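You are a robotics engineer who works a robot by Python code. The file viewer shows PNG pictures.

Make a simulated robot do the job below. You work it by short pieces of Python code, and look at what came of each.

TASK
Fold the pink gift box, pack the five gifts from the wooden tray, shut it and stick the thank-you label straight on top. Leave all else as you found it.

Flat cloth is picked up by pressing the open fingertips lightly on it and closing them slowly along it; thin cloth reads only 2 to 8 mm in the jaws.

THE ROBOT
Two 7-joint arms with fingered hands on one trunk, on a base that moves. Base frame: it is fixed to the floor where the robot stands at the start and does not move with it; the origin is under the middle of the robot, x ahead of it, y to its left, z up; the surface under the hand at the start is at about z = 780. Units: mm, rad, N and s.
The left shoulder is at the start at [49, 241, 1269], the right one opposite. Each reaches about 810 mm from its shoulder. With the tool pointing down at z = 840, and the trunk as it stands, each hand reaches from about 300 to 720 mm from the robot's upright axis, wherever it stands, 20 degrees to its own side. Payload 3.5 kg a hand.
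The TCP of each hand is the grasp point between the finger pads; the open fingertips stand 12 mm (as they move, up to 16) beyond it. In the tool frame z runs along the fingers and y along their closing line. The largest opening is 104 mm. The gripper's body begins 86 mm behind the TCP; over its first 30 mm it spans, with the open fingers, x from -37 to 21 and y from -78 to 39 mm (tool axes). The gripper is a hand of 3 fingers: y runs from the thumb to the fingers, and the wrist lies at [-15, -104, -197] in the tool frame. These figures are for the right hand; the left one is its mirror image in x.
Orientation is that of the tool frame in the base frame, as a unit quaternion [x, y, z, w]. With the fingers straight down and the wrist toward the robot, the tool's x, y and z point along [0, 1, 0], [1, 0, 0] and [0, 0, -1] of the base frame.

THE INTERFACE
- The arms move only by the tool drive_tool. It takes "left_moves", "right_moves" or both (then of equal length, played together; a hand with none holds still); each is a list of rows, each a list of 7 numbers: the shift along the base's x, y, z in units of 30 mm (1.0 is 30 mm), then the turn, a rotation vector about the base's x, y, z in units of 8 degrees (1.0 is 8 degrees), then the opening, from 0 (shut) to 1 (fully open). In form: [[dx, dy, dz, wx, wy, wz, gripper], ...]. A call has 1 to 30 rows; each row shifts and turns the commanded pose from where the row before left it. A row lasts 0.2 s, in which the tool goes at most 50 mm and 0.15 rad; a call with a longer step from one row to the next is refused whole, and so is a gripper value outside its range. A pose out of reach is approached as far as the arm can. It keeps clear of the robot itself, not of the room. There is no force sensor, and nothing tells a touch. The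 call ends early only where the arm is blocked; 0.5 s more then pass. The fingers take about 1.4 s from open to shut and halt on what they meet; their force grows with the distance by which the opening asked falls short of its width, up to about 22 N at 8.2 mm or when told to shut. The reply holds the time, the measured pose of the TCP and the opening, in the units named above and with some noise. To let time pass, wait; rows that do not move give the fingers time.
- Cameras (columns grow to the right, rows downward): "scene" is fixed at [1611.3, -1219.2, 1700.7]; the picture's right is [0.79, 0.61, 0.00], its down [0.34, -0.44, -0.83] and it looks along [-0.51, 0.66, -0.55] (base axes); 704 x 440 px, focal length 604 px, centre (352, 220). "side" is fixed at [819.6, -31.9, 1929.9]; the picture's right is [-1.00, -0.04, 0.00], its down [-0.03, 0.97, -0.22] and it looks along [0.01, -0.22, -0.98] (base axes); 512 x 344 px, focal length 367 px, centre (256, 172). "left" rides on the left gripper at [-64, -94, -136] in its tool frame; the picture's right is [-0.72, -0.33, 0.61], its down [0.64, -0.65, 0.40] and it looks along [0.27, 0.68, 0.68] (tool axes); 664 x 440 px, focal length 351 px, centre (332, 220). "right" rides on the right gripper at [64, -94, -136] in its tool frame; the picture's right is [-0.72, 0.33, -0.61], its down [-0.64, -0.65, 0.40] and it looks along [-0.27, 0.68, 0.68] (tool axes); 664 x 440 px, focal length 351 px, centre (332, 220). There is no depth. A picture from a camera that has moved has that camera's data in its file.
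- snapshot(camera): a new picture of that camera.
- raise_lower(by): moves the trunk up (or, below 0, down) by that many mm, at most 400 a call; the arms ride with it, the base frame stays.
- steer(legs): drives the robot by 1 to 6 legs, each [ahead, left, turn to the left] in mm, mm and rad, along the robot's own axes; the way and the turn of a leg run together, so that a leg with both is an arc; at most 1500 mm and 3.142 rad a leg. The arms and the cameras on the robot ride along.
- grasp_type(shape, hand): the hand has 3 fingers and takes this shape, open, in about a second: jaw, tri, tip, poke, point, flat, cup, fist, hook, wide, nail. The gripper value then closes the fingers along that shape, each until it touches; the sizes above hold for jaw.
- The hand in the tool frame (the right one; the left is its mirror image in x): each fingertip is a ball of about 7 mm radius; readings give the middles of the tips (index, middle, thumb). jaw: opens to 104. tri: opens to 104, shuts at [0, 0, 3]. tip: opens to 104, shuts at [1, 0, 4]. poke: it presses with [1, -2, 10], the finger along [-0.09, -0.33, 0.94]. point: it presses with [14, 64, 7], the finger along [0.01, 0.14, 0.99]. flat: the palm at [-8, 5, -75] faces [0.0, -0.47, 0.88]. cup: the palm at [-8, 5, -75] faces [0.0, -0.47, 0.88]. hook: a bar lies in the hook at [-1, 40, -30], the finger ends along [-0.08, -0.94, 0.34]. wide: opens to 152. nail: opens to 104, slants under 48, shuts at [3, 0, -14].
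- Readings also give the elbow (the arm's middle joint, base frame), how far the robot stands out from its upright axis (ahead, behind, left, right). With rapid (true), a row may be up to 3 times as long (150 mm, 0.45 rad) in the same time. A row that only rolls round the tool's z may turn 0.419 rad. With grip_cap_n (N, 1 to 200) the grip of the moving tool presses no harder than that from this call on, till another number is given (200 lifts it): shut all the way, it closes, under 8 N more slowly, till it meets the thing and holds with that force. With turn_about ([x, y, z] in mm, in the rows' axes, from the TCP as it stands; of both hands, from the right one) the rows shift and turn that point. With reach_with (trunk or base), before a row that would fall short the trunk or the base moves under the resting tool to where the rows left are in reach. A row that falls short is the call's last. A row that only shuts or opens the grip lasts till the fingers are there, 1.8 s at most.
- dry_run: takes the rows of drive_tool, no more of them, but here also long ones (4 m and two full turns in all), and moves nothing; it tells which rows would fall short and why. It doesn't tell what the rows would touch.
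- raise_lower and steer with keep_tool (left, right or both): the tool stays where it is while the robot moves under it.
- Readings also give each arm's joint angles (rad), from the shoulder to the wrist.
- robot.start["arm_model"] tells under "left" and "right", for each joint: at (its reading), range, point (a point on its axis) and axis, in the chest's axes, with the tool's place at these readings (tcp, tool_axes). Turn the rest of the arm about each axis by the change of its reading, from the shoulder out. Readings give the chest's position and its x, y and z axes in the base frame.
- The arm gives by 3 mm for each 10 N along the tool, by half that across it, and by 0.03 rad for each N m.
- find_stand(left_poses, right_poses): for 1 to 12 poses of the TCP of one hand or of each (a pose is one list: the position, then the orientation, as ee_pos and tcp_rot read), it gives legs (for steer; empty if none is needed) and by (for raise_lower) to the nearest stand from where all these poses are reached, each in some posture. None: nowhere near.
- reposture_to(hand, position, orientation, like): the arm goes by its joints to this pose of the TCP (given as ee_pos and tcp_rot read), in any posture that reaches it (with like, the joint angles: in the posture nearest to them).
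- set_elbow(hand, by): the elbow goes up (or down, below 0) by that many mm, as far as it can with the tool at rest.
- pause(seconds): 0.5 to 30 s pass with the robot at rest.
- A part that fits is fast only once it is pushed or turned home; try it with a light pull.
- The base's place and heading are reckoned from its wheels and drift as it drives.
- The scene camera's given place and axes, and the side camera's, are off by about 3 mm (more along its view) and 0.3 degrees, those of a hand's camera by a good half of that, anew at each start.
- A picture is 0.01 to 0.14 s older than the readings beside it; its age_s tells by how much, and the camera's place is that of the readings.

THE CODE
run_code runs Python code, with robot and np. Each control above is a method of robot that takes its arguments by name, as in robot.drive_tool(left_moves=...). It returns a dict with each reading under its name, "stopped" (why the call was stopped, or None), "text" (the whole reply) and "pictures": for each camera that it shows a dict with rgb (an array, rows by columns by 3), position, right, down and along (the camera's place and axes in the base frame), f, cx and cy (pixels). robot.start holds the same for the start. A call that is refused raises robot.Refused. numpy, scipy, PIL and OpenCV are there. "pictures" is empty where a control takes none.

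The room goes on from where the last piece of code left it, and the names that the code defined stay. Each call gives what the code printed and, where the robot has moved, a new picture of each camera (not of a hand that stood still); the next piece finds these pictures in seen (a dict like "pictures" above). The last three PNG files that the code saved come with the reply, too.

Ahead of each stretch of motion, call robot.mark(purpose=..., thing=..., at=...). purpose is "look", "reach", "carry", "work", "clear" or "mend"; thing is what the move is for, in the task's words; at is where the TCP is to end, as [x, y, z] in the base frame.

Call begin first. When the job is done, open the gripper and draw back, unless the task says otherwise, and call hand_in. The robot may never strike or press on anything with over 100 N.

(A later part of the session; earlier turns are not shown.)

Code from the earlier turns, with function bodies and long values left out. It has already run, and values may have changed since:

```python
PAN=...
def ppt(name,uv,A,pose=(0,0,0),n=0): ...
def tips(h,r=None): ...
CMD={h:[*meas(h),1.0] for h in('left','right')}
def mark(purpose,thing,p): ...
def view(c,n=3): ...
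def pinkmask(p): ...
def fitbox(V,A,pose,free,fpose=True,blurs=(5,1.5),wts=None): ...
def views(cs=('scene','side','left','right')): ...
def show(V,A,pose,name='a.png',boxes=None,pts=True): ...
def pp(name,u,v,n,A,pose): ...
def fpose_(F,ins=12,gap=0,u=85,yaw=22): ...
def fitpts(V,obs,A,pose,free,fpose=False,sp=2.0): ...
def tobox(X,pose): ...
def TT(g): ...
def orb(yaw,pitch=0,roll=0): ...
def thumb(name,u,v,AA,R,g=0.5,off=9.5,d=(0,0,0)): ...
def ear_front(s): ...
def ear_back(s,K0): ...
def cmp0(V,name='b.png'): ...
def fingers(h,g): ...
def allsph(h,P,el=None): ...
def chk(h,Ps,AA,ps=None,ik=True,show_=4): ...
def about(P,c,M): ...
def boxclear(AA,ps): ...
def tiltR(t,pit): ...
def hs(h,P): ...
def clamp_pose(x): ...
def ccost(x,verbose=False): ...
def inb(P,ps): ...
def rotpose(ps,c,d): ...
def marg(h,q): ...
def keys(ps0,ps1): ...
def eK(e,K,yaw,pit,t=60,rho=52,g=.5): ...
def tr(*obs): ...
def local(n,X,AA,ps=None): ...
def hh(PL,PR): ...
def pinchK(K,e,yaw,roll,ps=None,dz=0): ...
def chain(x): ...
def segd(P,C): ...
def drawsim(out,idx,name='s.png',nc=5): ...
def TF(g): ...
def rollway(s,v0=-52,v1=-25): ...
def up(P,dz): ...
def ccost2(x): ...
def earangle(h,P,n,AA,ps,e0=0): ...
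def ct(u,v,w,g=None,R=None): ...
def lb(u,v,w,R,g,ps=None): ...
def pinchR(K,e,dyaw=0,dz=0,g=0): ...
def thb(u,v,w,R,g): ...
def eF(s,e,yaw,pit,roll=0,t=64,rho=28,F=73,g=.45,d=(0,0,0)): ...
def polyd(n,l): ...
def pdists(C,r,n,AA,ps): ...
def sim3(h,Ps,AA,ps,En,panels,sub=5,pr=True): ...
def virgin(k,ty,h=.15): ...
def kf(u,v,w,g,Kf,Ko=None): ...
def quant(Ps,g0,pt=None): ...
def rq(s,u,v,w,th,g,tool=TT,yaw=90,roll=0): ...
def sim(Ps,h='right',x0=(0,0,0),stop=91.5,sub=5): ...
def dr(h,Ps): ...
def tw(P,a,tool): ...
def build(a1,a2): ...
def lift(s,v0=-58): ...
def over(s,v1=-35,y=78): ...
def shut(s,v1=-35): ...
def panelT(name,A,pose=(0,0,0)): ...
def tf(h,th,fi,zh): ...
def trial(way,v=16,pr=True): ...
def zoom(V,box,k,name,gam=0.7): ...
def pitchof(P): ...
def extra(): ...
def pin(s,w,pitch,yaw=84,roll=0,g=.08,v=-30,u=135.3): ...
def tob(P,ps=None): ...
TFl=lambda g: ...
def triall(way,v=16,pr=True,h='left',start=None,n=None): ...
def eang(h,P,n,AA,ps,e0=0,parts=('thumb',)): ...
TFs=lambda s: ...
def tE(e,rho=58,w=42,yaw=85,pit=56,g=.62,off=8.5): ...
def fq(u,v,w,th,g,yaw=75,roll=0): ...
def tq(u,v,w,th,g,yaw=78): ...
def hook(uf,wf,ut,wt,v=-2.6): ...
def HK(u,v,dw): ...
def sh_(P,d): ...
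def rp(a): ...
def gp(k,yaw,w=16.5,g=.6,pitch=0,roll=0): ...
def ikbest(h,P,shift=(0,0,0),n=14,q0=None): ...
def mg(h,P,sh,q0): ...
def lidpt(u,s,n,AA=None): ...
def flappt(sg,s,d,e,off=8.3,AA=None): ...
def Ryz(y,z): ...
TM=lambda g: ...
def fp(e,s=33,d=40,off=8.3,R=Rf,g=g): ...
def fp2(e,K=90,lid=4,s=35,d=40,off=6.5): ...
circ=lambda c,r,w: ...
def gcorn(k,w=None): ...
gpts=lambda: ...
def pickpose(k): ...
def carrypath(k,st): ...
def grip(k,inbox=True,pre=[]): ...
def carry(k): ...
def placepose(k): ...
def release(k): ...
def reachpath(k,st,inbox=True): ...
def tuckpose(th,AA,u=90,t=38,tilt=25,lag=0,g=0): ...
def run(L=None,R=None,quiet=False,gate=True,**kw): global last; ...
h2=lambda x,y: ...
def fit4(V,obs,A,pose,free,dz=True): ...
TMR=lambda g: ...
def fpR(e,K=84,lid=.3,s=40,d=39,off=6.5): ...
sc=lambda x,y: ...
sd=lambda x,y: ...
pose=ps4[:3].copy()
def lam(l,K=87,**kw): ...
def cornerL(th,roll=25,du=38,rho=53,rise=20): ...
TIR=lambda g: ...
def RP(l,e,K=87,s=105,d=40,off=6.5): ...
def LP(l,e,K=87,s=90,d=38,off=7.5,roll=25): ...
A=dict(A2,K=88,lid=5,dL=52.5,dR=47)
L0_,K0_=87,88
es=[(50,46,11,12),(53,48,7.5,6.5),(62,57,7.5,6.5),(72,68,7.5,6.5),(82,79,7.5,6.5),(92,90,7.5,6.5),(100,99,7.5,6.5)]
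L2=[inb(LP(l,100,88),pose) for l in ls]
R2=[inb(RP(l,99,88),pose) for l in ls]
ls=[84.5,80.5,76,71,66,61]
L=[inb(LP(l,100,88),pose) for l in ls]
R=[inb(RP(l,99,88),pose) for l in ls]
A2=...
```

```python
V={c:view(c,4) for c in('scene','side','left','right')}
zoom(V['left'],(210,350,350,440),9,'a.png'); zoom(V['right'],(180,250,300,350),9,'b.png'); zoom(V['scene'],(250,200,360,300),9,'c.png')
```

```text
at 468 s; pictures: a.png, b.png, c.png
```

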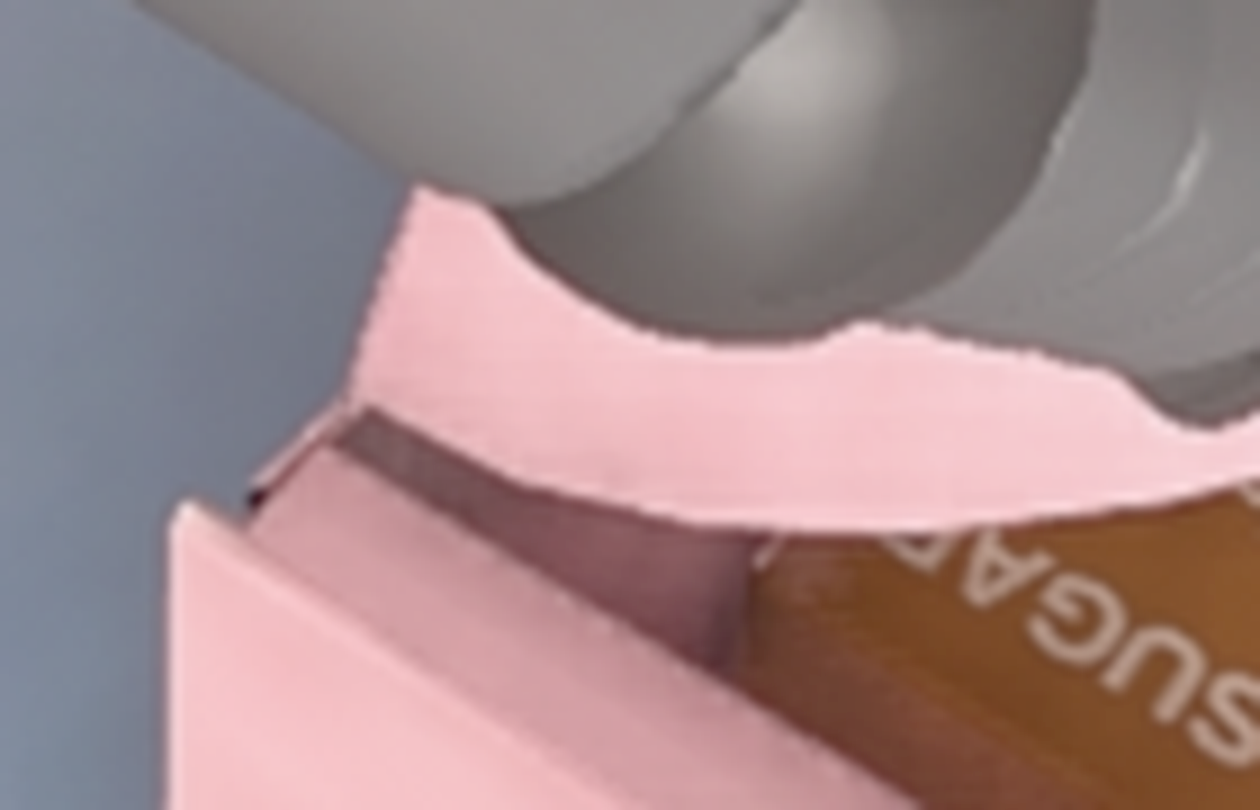

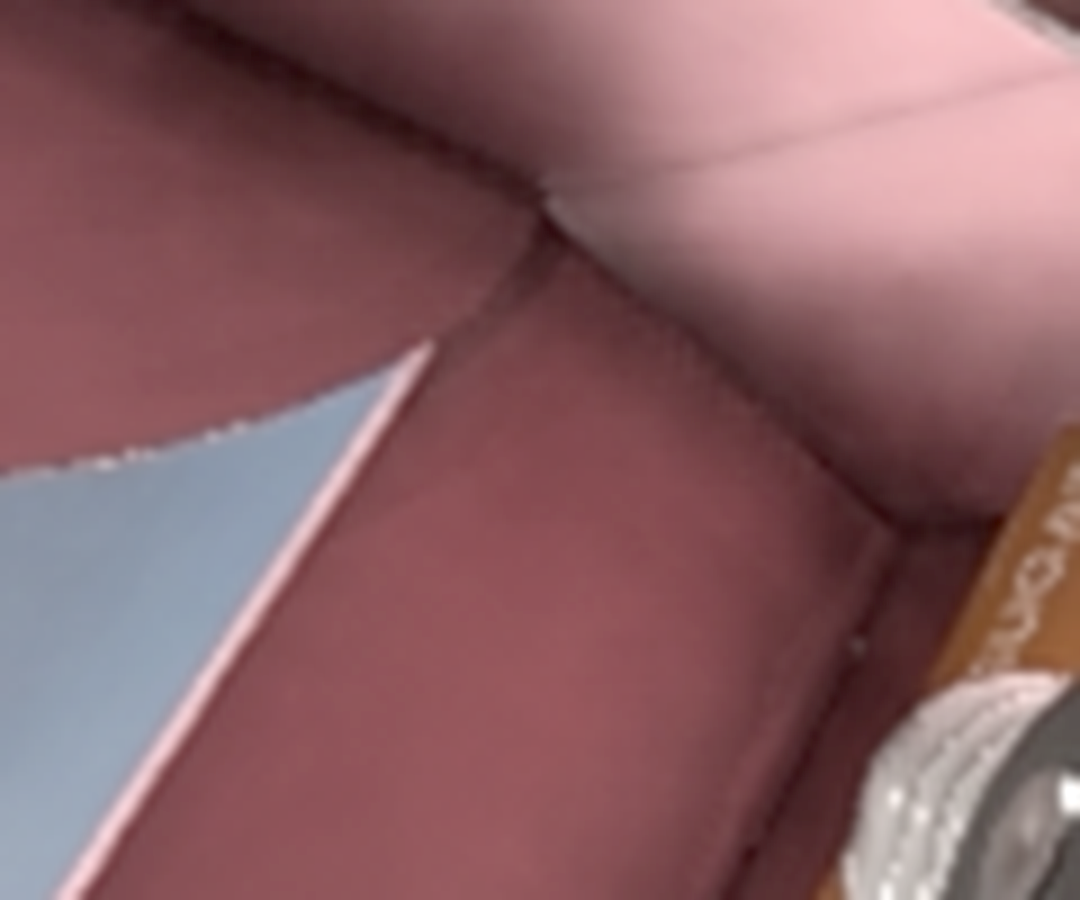

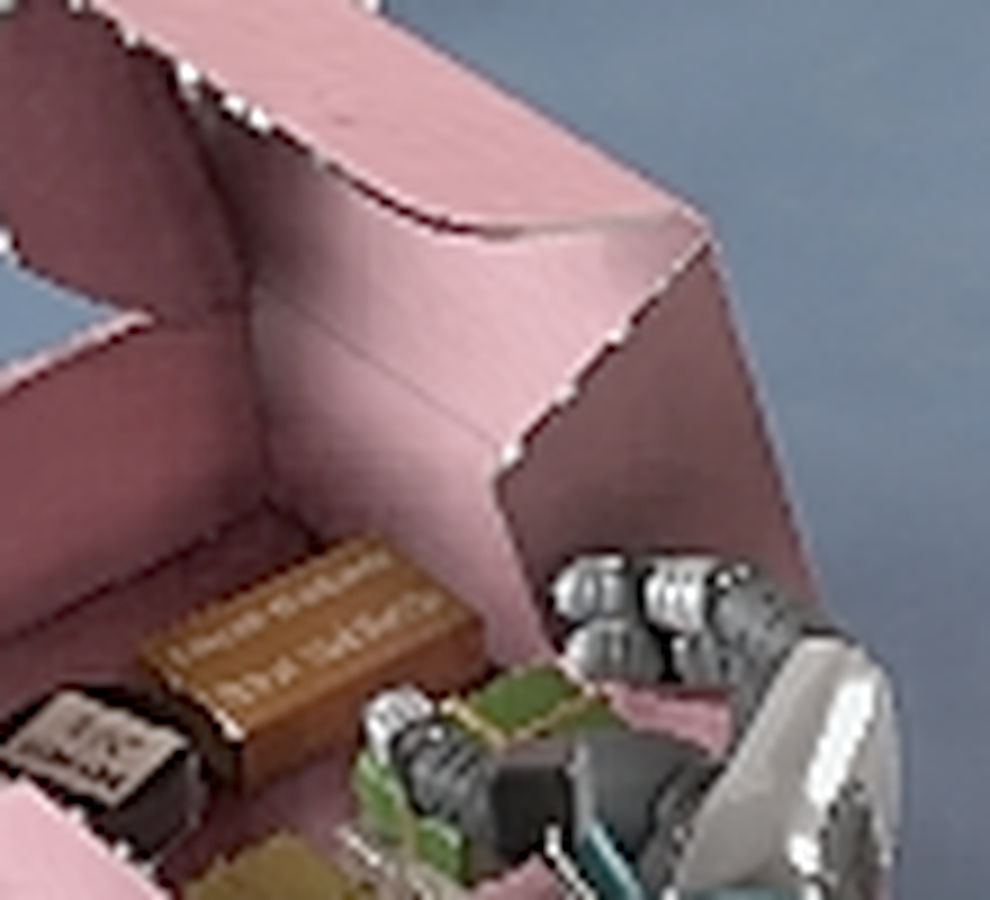

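```python
obs=[('right','dR',(187,290),h2(511,456)),('right','dR',(117.5,314),h2(523,195)),('right','lid',(-117.5,320),h2(217,408)),('right','dL',(-187,290),h2(221,563)),('right','F',(-126,-160),h2(298,832)),('right','lid',(-117.5,160),h2(481,543)),
     ('left','dL',(-187,290),h2(962,556)),('left','lid',(-117.5,320),h2(688,256)),('left','dR',(187,290),h2(1026,366)),('left','F',(126,-160),h2(1122,618)),('left','SL',(-207.5,78),h2(462,812)),('left','lid',(117.5,320),h2(916,243)),
     ('scene','dR',(187,290),(250+497/9,200+473/9)),('scene','lid',(117.5,320),(250+708/9,200+228/9)),('scene','F',(126,-81.5),sc(479,804)),('scene','F',(-126,-160),sc(266,568))]
A4,ps4=fit4(V,obs,dict(A2,K=90,lid=14),pose,['K','lid','dR','dL','F'])
print('lam',180-A4['K']-A4['lid']); print('R',[local('dR',t,A4,ps4).round(1) for t in tips('right')]); print('L',[local('lid',t,A4,ps4).round(1) for t in tips('left')],local('dL',tips('left')[2],A4,ps4).round(1))
print(ppt('base',PAN['base'][3],A4,ps4).round())
show(V,A4,ps4,boxes={'scene':(130,70,450,390),'side':(100,10,350,260)})
```

```text
[124.7 -57.6  11.2  -1. ] {'K': 92.2, 'lid': 12.6, 'dR': 95.3, 'dL': 100.7, 'F': 83.5} [-2.3  0.1 -0.5 -0.6 -0.3  0.5 -1.6 -0.5 -3.3 -0.4  1.7  0.5 -1.3 -0.4 -1.8  0.7 -0.   1.7  0.5  0.   1.6  1.6 -0.   0.6  0.1  2.6  0.7 -0.6  3.4  1.3  1.1 -2.6  0.7
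 -0.4 -0.7  1.2 -0.6 -0.2 -0.2 -0.1  0. ]
lam 75.22964984573426
R [array([177.8, 250.1,  -9.9]), array([181.7, 234.4, -13.5]), array([235. , 260.8, -20.4])]
L [array([-69.4, 252.4,  -4.2]), array([-74.6, 238.3, -10.3]), array([-115. ,  236.4,   53.1])] [-170.2  236.4   -7.4]
[[  15. -162.   -0.]
 [ 266. -113.   -0.]
 [ 234.   47.   -0.]
 [ -17.   -2.   -0.]]
at 468 s; pictures: a.png, l.png, r.png
```

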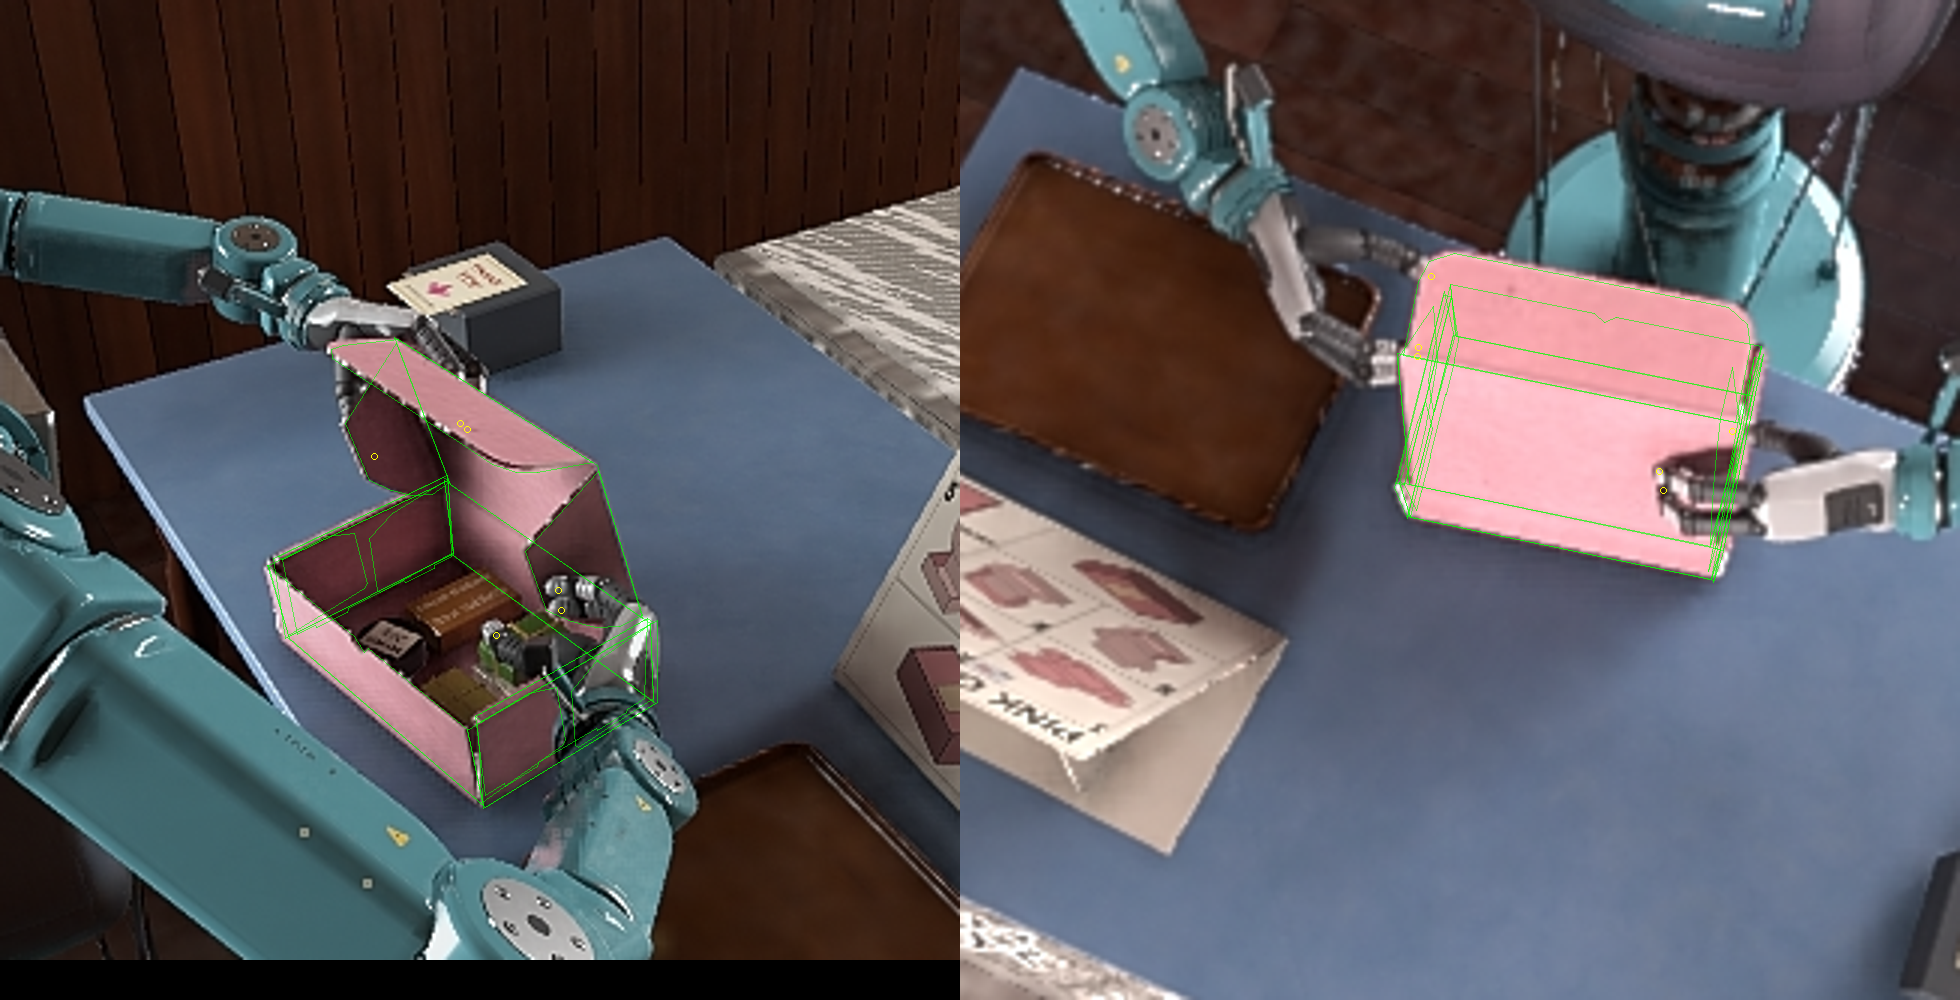

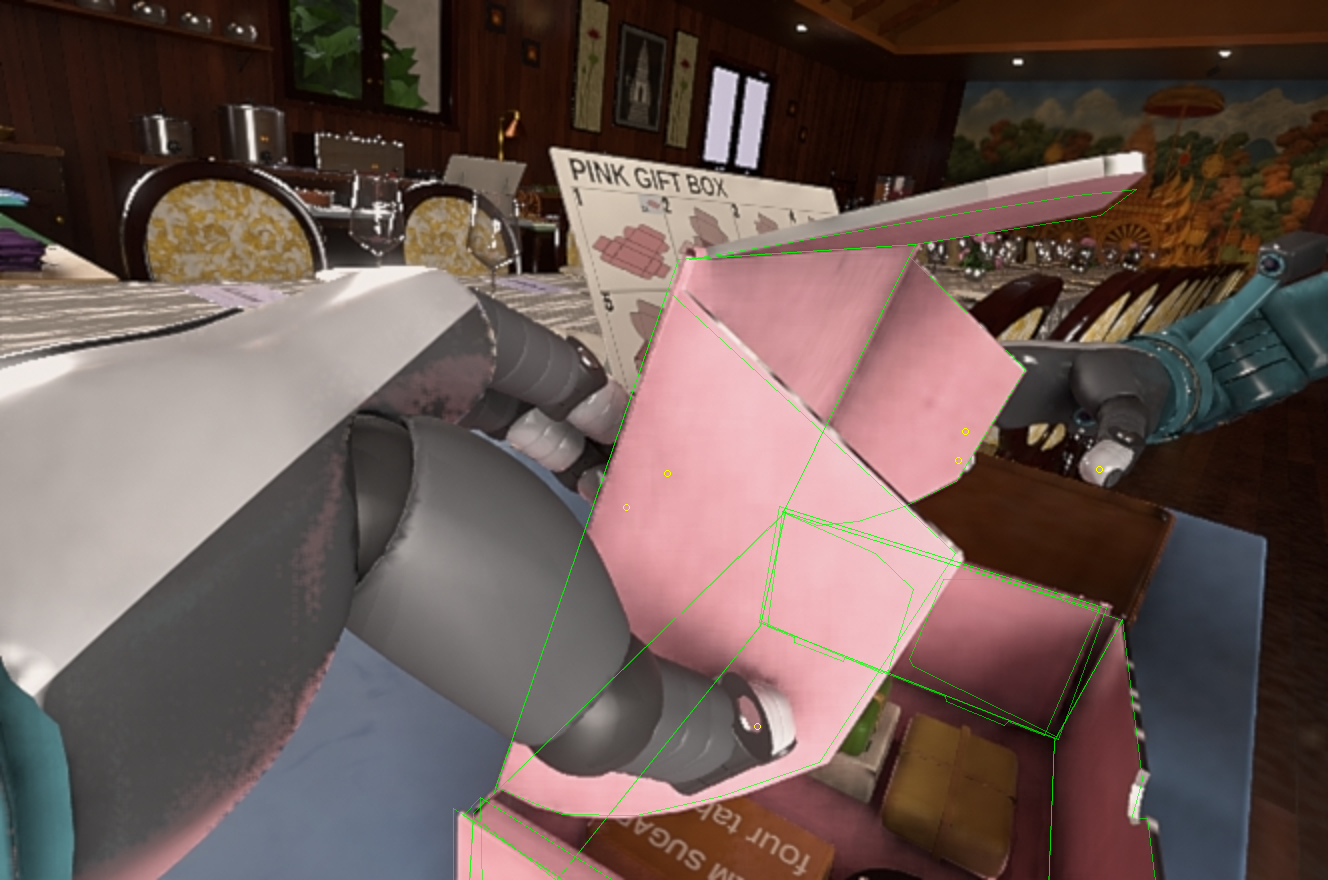

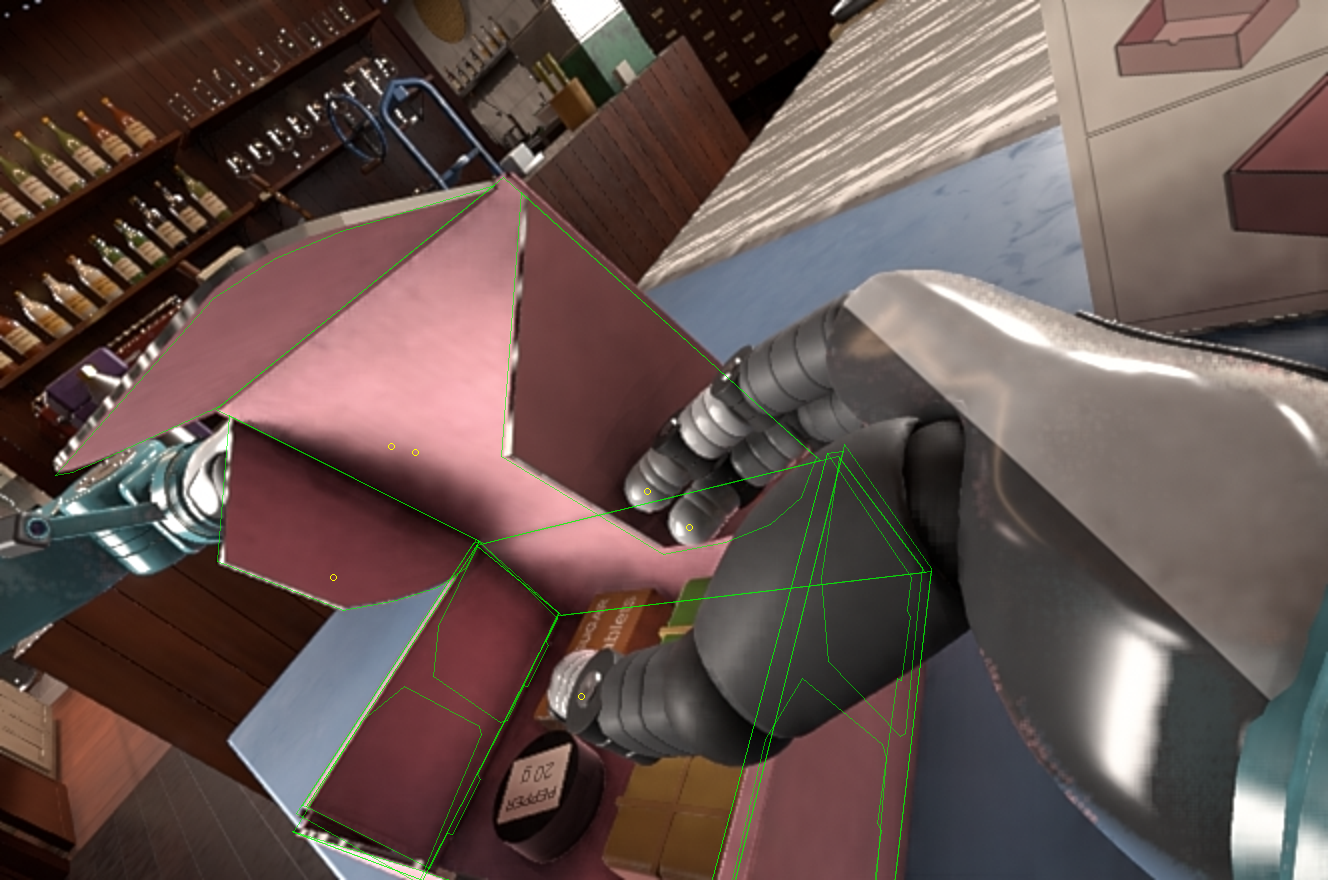

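```python
pose=np.array([125,-57.5,11.2]); A=dict(A4,F=85,K=91,lid=14,tuck=57)
RLc=LP(60,100)[1]; gL=CMD['left'][2]
def LF(l,s,e=98,K=91,du=0,n=-6.5,R=None):
    "left hand: nearest fingertip on the lid's back at s, thumb on the flap at angle e"
    R=RLc if R is None else R; AA=lam(l,K); Rl_,t=panelT('lid',AA,(0,0,0))
    f=[Rl_.T@R@np.array([x,52*gL+7,4.]) for x in(-6,11)]; f=max(f,key=lambda a:a[2]); th=Rl_.T@R@np.array(TT(gL))
    p=np.array([0,160+s-f[1],n-f[2]]); d=p[2]+th[2]; er=np.radians(e); ut=-117.5-(d*np.cos(er)+7.5)/np.sin(er); p[0]=ut-th[0]+du
    return (Rl_@p+t,R,gL)
print(inb(LF(75.3,92,100.5),pose)[0]-CMD['left'][0], inb(RP(75.3,97,91,s=90,d=60),pose)[0]-CMD['right'][0])
pl=[(71.5,91,93,57),(67,89,96,55),(62,87,99,53),(57,85,102,51),(52,83,104,50),(47,81,106,49),(43,79,108,48),(40,78,108,48)]
LL=[inb(LF(l,s,99),pose) for l,s,_,_ in pl]; RR=[inb(RP(l,97.5,91,s=s,d=d),pose) for l,_,s,d in pl]
for i in(0,3,7): AA=lam(pl[i][0],91,dL=98,dR=96); chk('left',[LL[i]]*2,AA); chk('right',[RR[i]]*2,AA); print(local('dL',LL[i][0]+LL[i][1]@TT(gL),AA).round())
print(dr('left',LL),dr('right',RR))
mark('work','pink gift box (lid)',LL[3][0])
if run(LL[:4],RR[:4]):
    V=views(); A2,_=fitbox(V,lam(59,91,dL=98,dR=96,tuck=57),pose,['lid','dL','dR','tuck'],fpose=False); show(V,A2,pose,boxes={'scene':(130,70,450,390),'side':(100,10,350,260)})
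```

```text
[-0.27  5.26  1.3 ] [-2.71  0.07 -0.41]
 chk left 2 ikerr 0 [('thumb', 'dL', -3, '@0'), ('fing', 'lid', -2, '@0'), ('palm', 'lid', 21, '@1')]
 chk right 2 ikerr 0 [('fing', 'dR', -3, '@1')]
[-168.  239.   -7.]
 chk left 2 ikerr 0 [('thumb', 'dL', -3, '@0'), ('fing', 'lid', -2, '@0'), ('palm', 'dL', 24, '@1'), ('fing', 'dL', 29, '@1')]
 chk right 2 ikerr 0 [('fing', 'dR', -3, '@1'), ('thumb', 'dR', 26, '@1')]
[-169.  248.   -7.]
 chk left 2 ikerr 0 [('thumb', 'dL', -3, '@0'), ('fing', 'lid', -2, '@0'), ('palm', 'lid', 30, '@1')]
 chk right 2 ikerr 0 [('fing', 'dR', -3, '@1'), ('fing', 'SR', 9, '@0'), ('thumb', 'SR', 20, '@1')]
[-162.  274.   -7.]
every row is in reach every row is in reach
left p [ 26.2 -60.9 139. ] err [ 0.7 -1.2 -0.3] rot [ 0.1  0.3 -0.1] w 59.5 q [ 0.53  0.99 -0.83  1.71  2.48 -0.63 -0.74]
   tips [[47.9, -31.9, 154.8], [40.4, -26.9, 141.2], [12.8, -92.5, 125.0]] tool [[-5.7, 38.9, 3.7], [10.2, 35.3, 4.0], [-0.2, -37.0, 2.6]] elb [-302. -343.  278.]
right p [257.6 -80.8 132.4] err [ 2.1 -1.  -0.4] rot [ 0.1 -0.3 -0.2] w 44.8 q [ 0.79  0.99 -1.39  1.8   0.15  0.33  2.19]
   tips [[246.8, -52.7, 136.3], [249.0, -53.0, 120.2], [262.2, -110.1, 131.9]] tool [[5.5, 29.8, 2.9], [-10.7, 29.5, 4.2], [-0.9, -29.5, 2.7]] elb [ 653. -304.  291.]
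pose [125.  -57.5  11.2] {'K': 91.0, 'lid': 19.8, 'F': 85.0, 'tuck': 45.0, 'eFL': 90.0, 'eFR': 90.0, 'eKR': 90.0, 'eKL': 90.0, 'dL': 69.7, 'dR': 86.9, 'SR': 90.0, 'tl': 0.0, 'rR': 85.0, 'IR': 95.0, 'SL': 90.0, 'tr': 0.0, 'rL': 85.0, 'IL': 95.0}
at 469 s; pictures: scene, right, left, side, a.png, l.png, r.png
```

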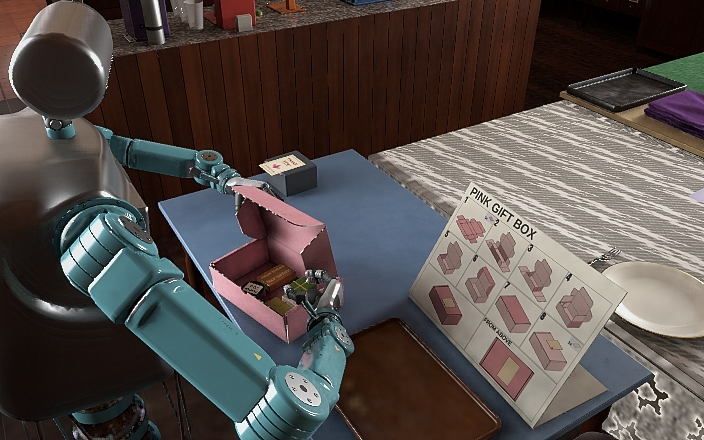

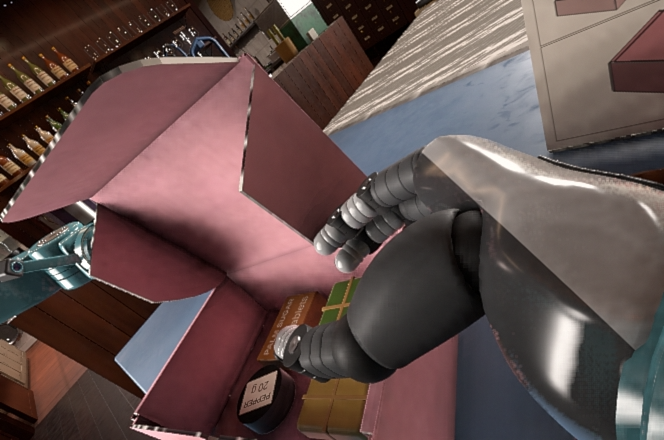

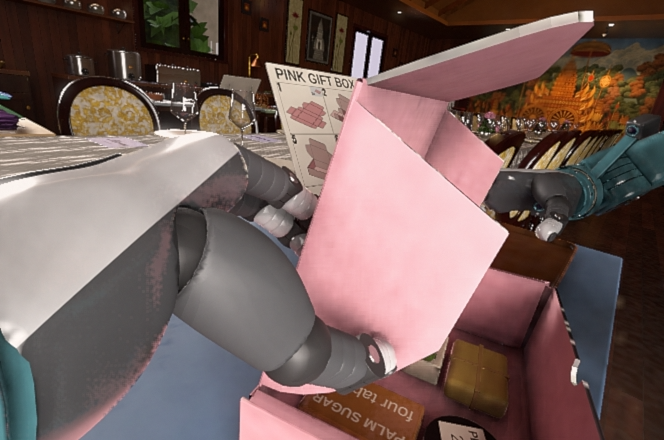

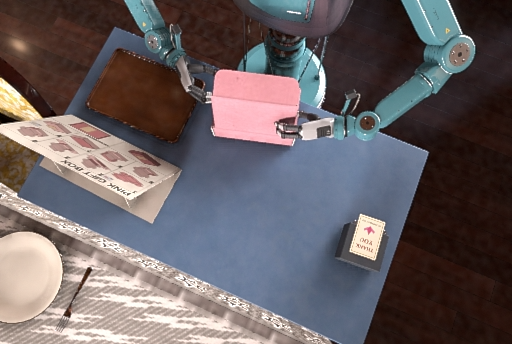

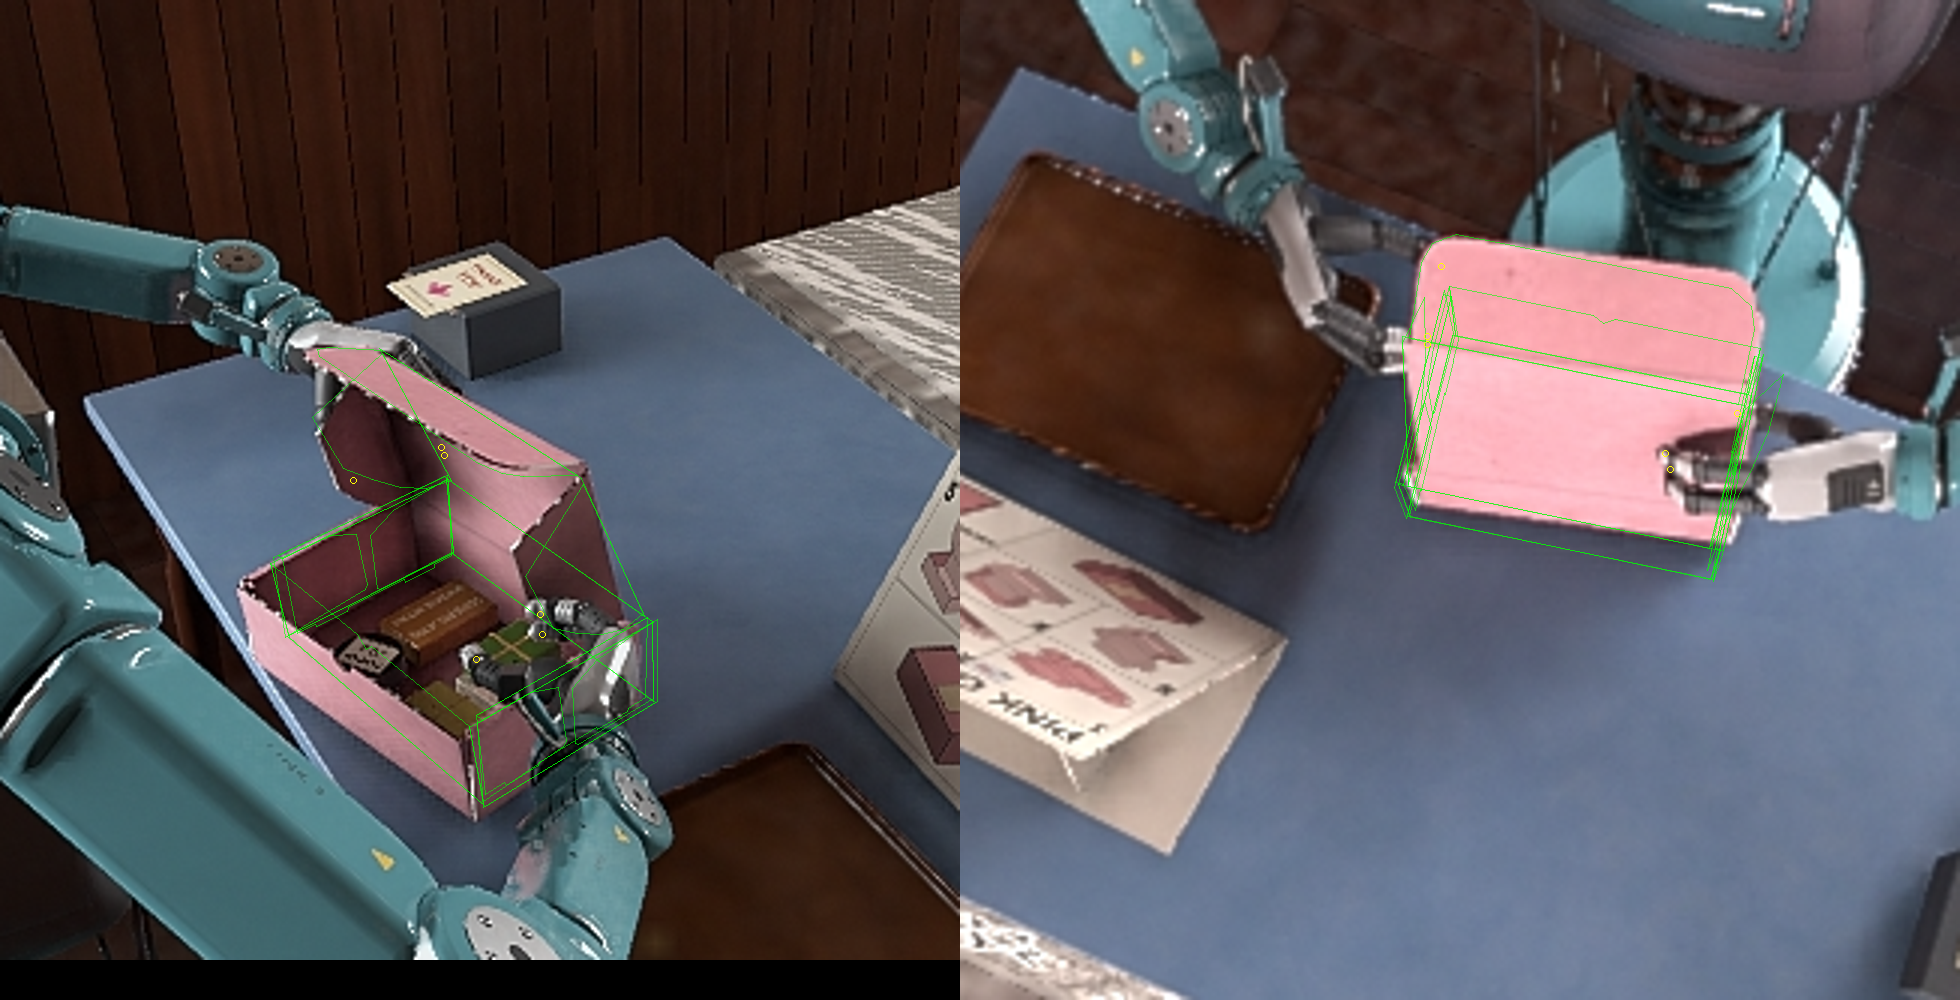

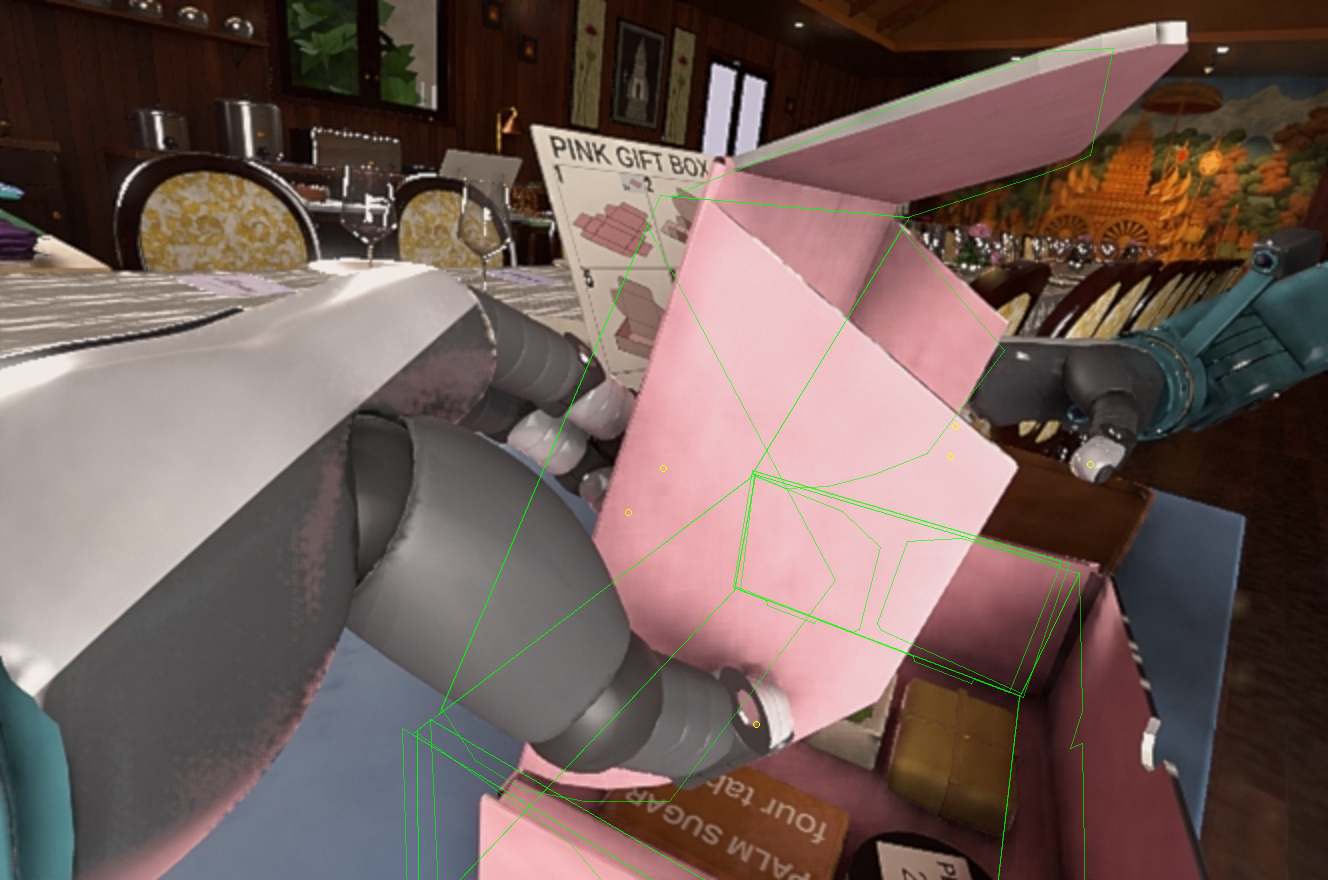

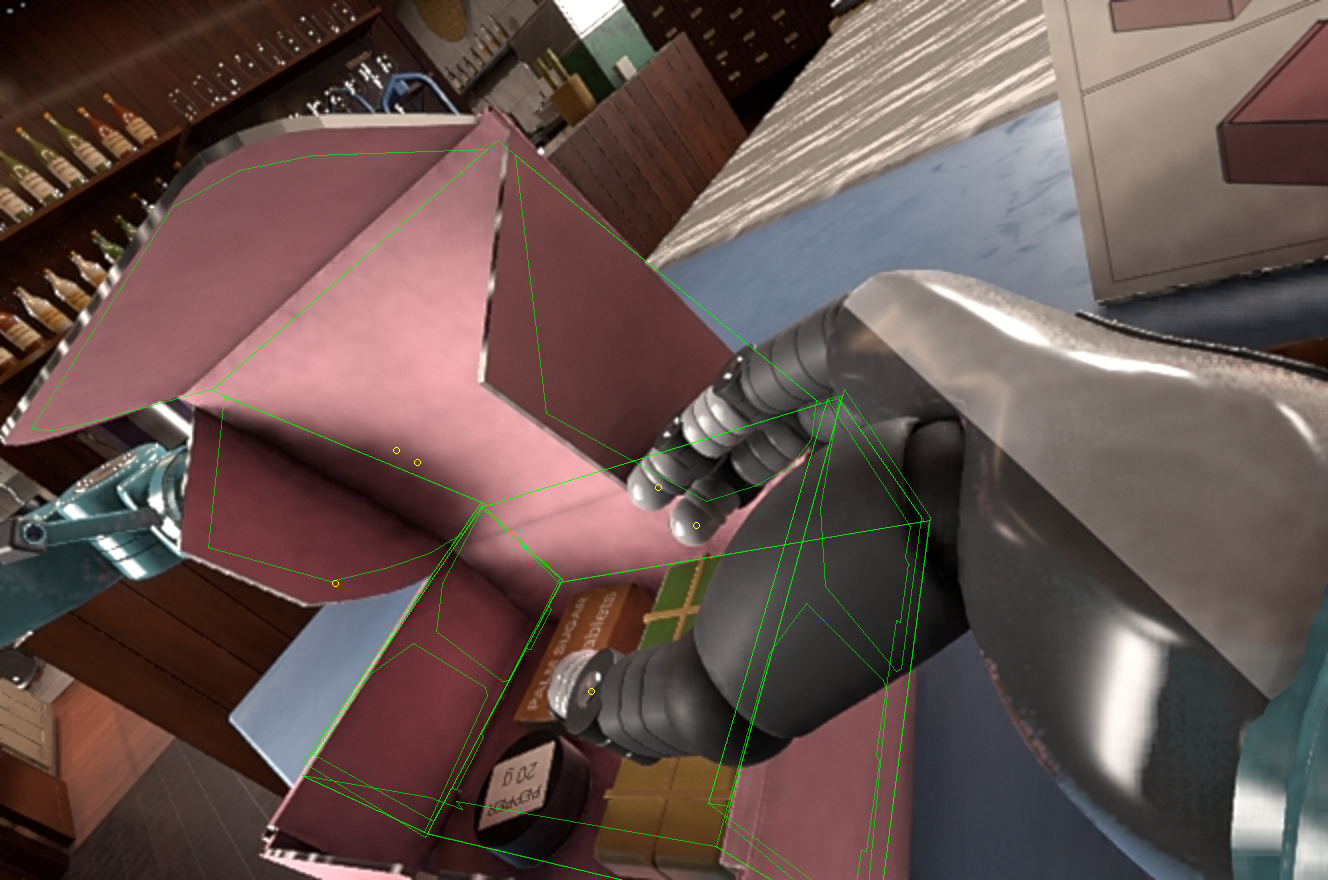

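```python
obs=[('right','dR',(187,290),h2(484,384)),('right','lid',(117.5,320),h2(490,112)),('right','lid',(-117.5,320),h2(184,398)),('right','dL',(-187,290),h2(182,553)),('right','F',(-126,-160),h2(264,853)),
     ('left','dL',(-187,290),h2(1016,466)),('left','lid',(-117.5,320),h2(720,160)),('left','dR',(187,290),h2(1008,321)),('left','F',(126,-160),h2(1110,577)),('left','SL',(-207.5,78),h2(484,797)),('left','F',(0,-150),h2(1146,750)),
     ('scene','dR',(187,290),sc(511,548)),('scene','lid',(117.5,320),sc(586,464)),('scene','F',(126,-81.5),sc(477,820)),('scene','F',(-126,-160),sc(238,584))]
A4,ps4=fit4(V,obs,dict(A,K=91,lid=14,dL=100,dR=95),np.array([125,-76,15.]),['K','lid','dR','dL','F'])
print('lam',180-A4['K']-A4['lid']); print('R',[local('dR',t,A4,ps4).round(1) for t in tips('right')]); print('L',[local('lid',t,A4,ps4).round(1) for t in tips('left')],local('dL',tips('left')[2],A4,ps4).round(1))
print(ppt('base',PAN['base'][3],A4,ps4).round())
show(V,A4,ps4,boxes={'scene':(130,70,450,390),'side':(100,10,350,260)})
```

```text
[130.7 -77.5  15.6   0.2] {'K': 91.3, 'lid': 12.2, 'dR': 100.5, 'dL': 100.5, 'F': 83.5} [-1.7  0.5  0.2  0.3 -1.2 -0.6 -1.1 -0.8 -2.3 -1.6 -0.6 -0.1 -0.9  0.7 -0.1  1.2 -0.1 -1.9  1.8  0.2  0.   4.   1.4  1.4  1.   1.2  1.1 -1.4  1.3  0.9  0.1 -0.5  1.7
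  0.2 -0.4  0.   0.6 -0.2  0.2]
lam 76.45145440436951
R [array([187.4, 235.4, -13.9]), array([191.6, 220. , -16.8]), array([245.4, 245. , -24. ])]
L [array([-67.6, 236.2,  -4.5]), array([-73.4, 221.4,  -8. ]), array([-117.6,  218.7,   50.1])] [-166.7  218.7   -9.3]
[[  29. -190.    1.]
 [ 276. -122.    1.]
 [ 232.   35.    1.]
 [ -14.  -33.    1.]]
at 469 s; pictures: a.png, l.png, r.png
```

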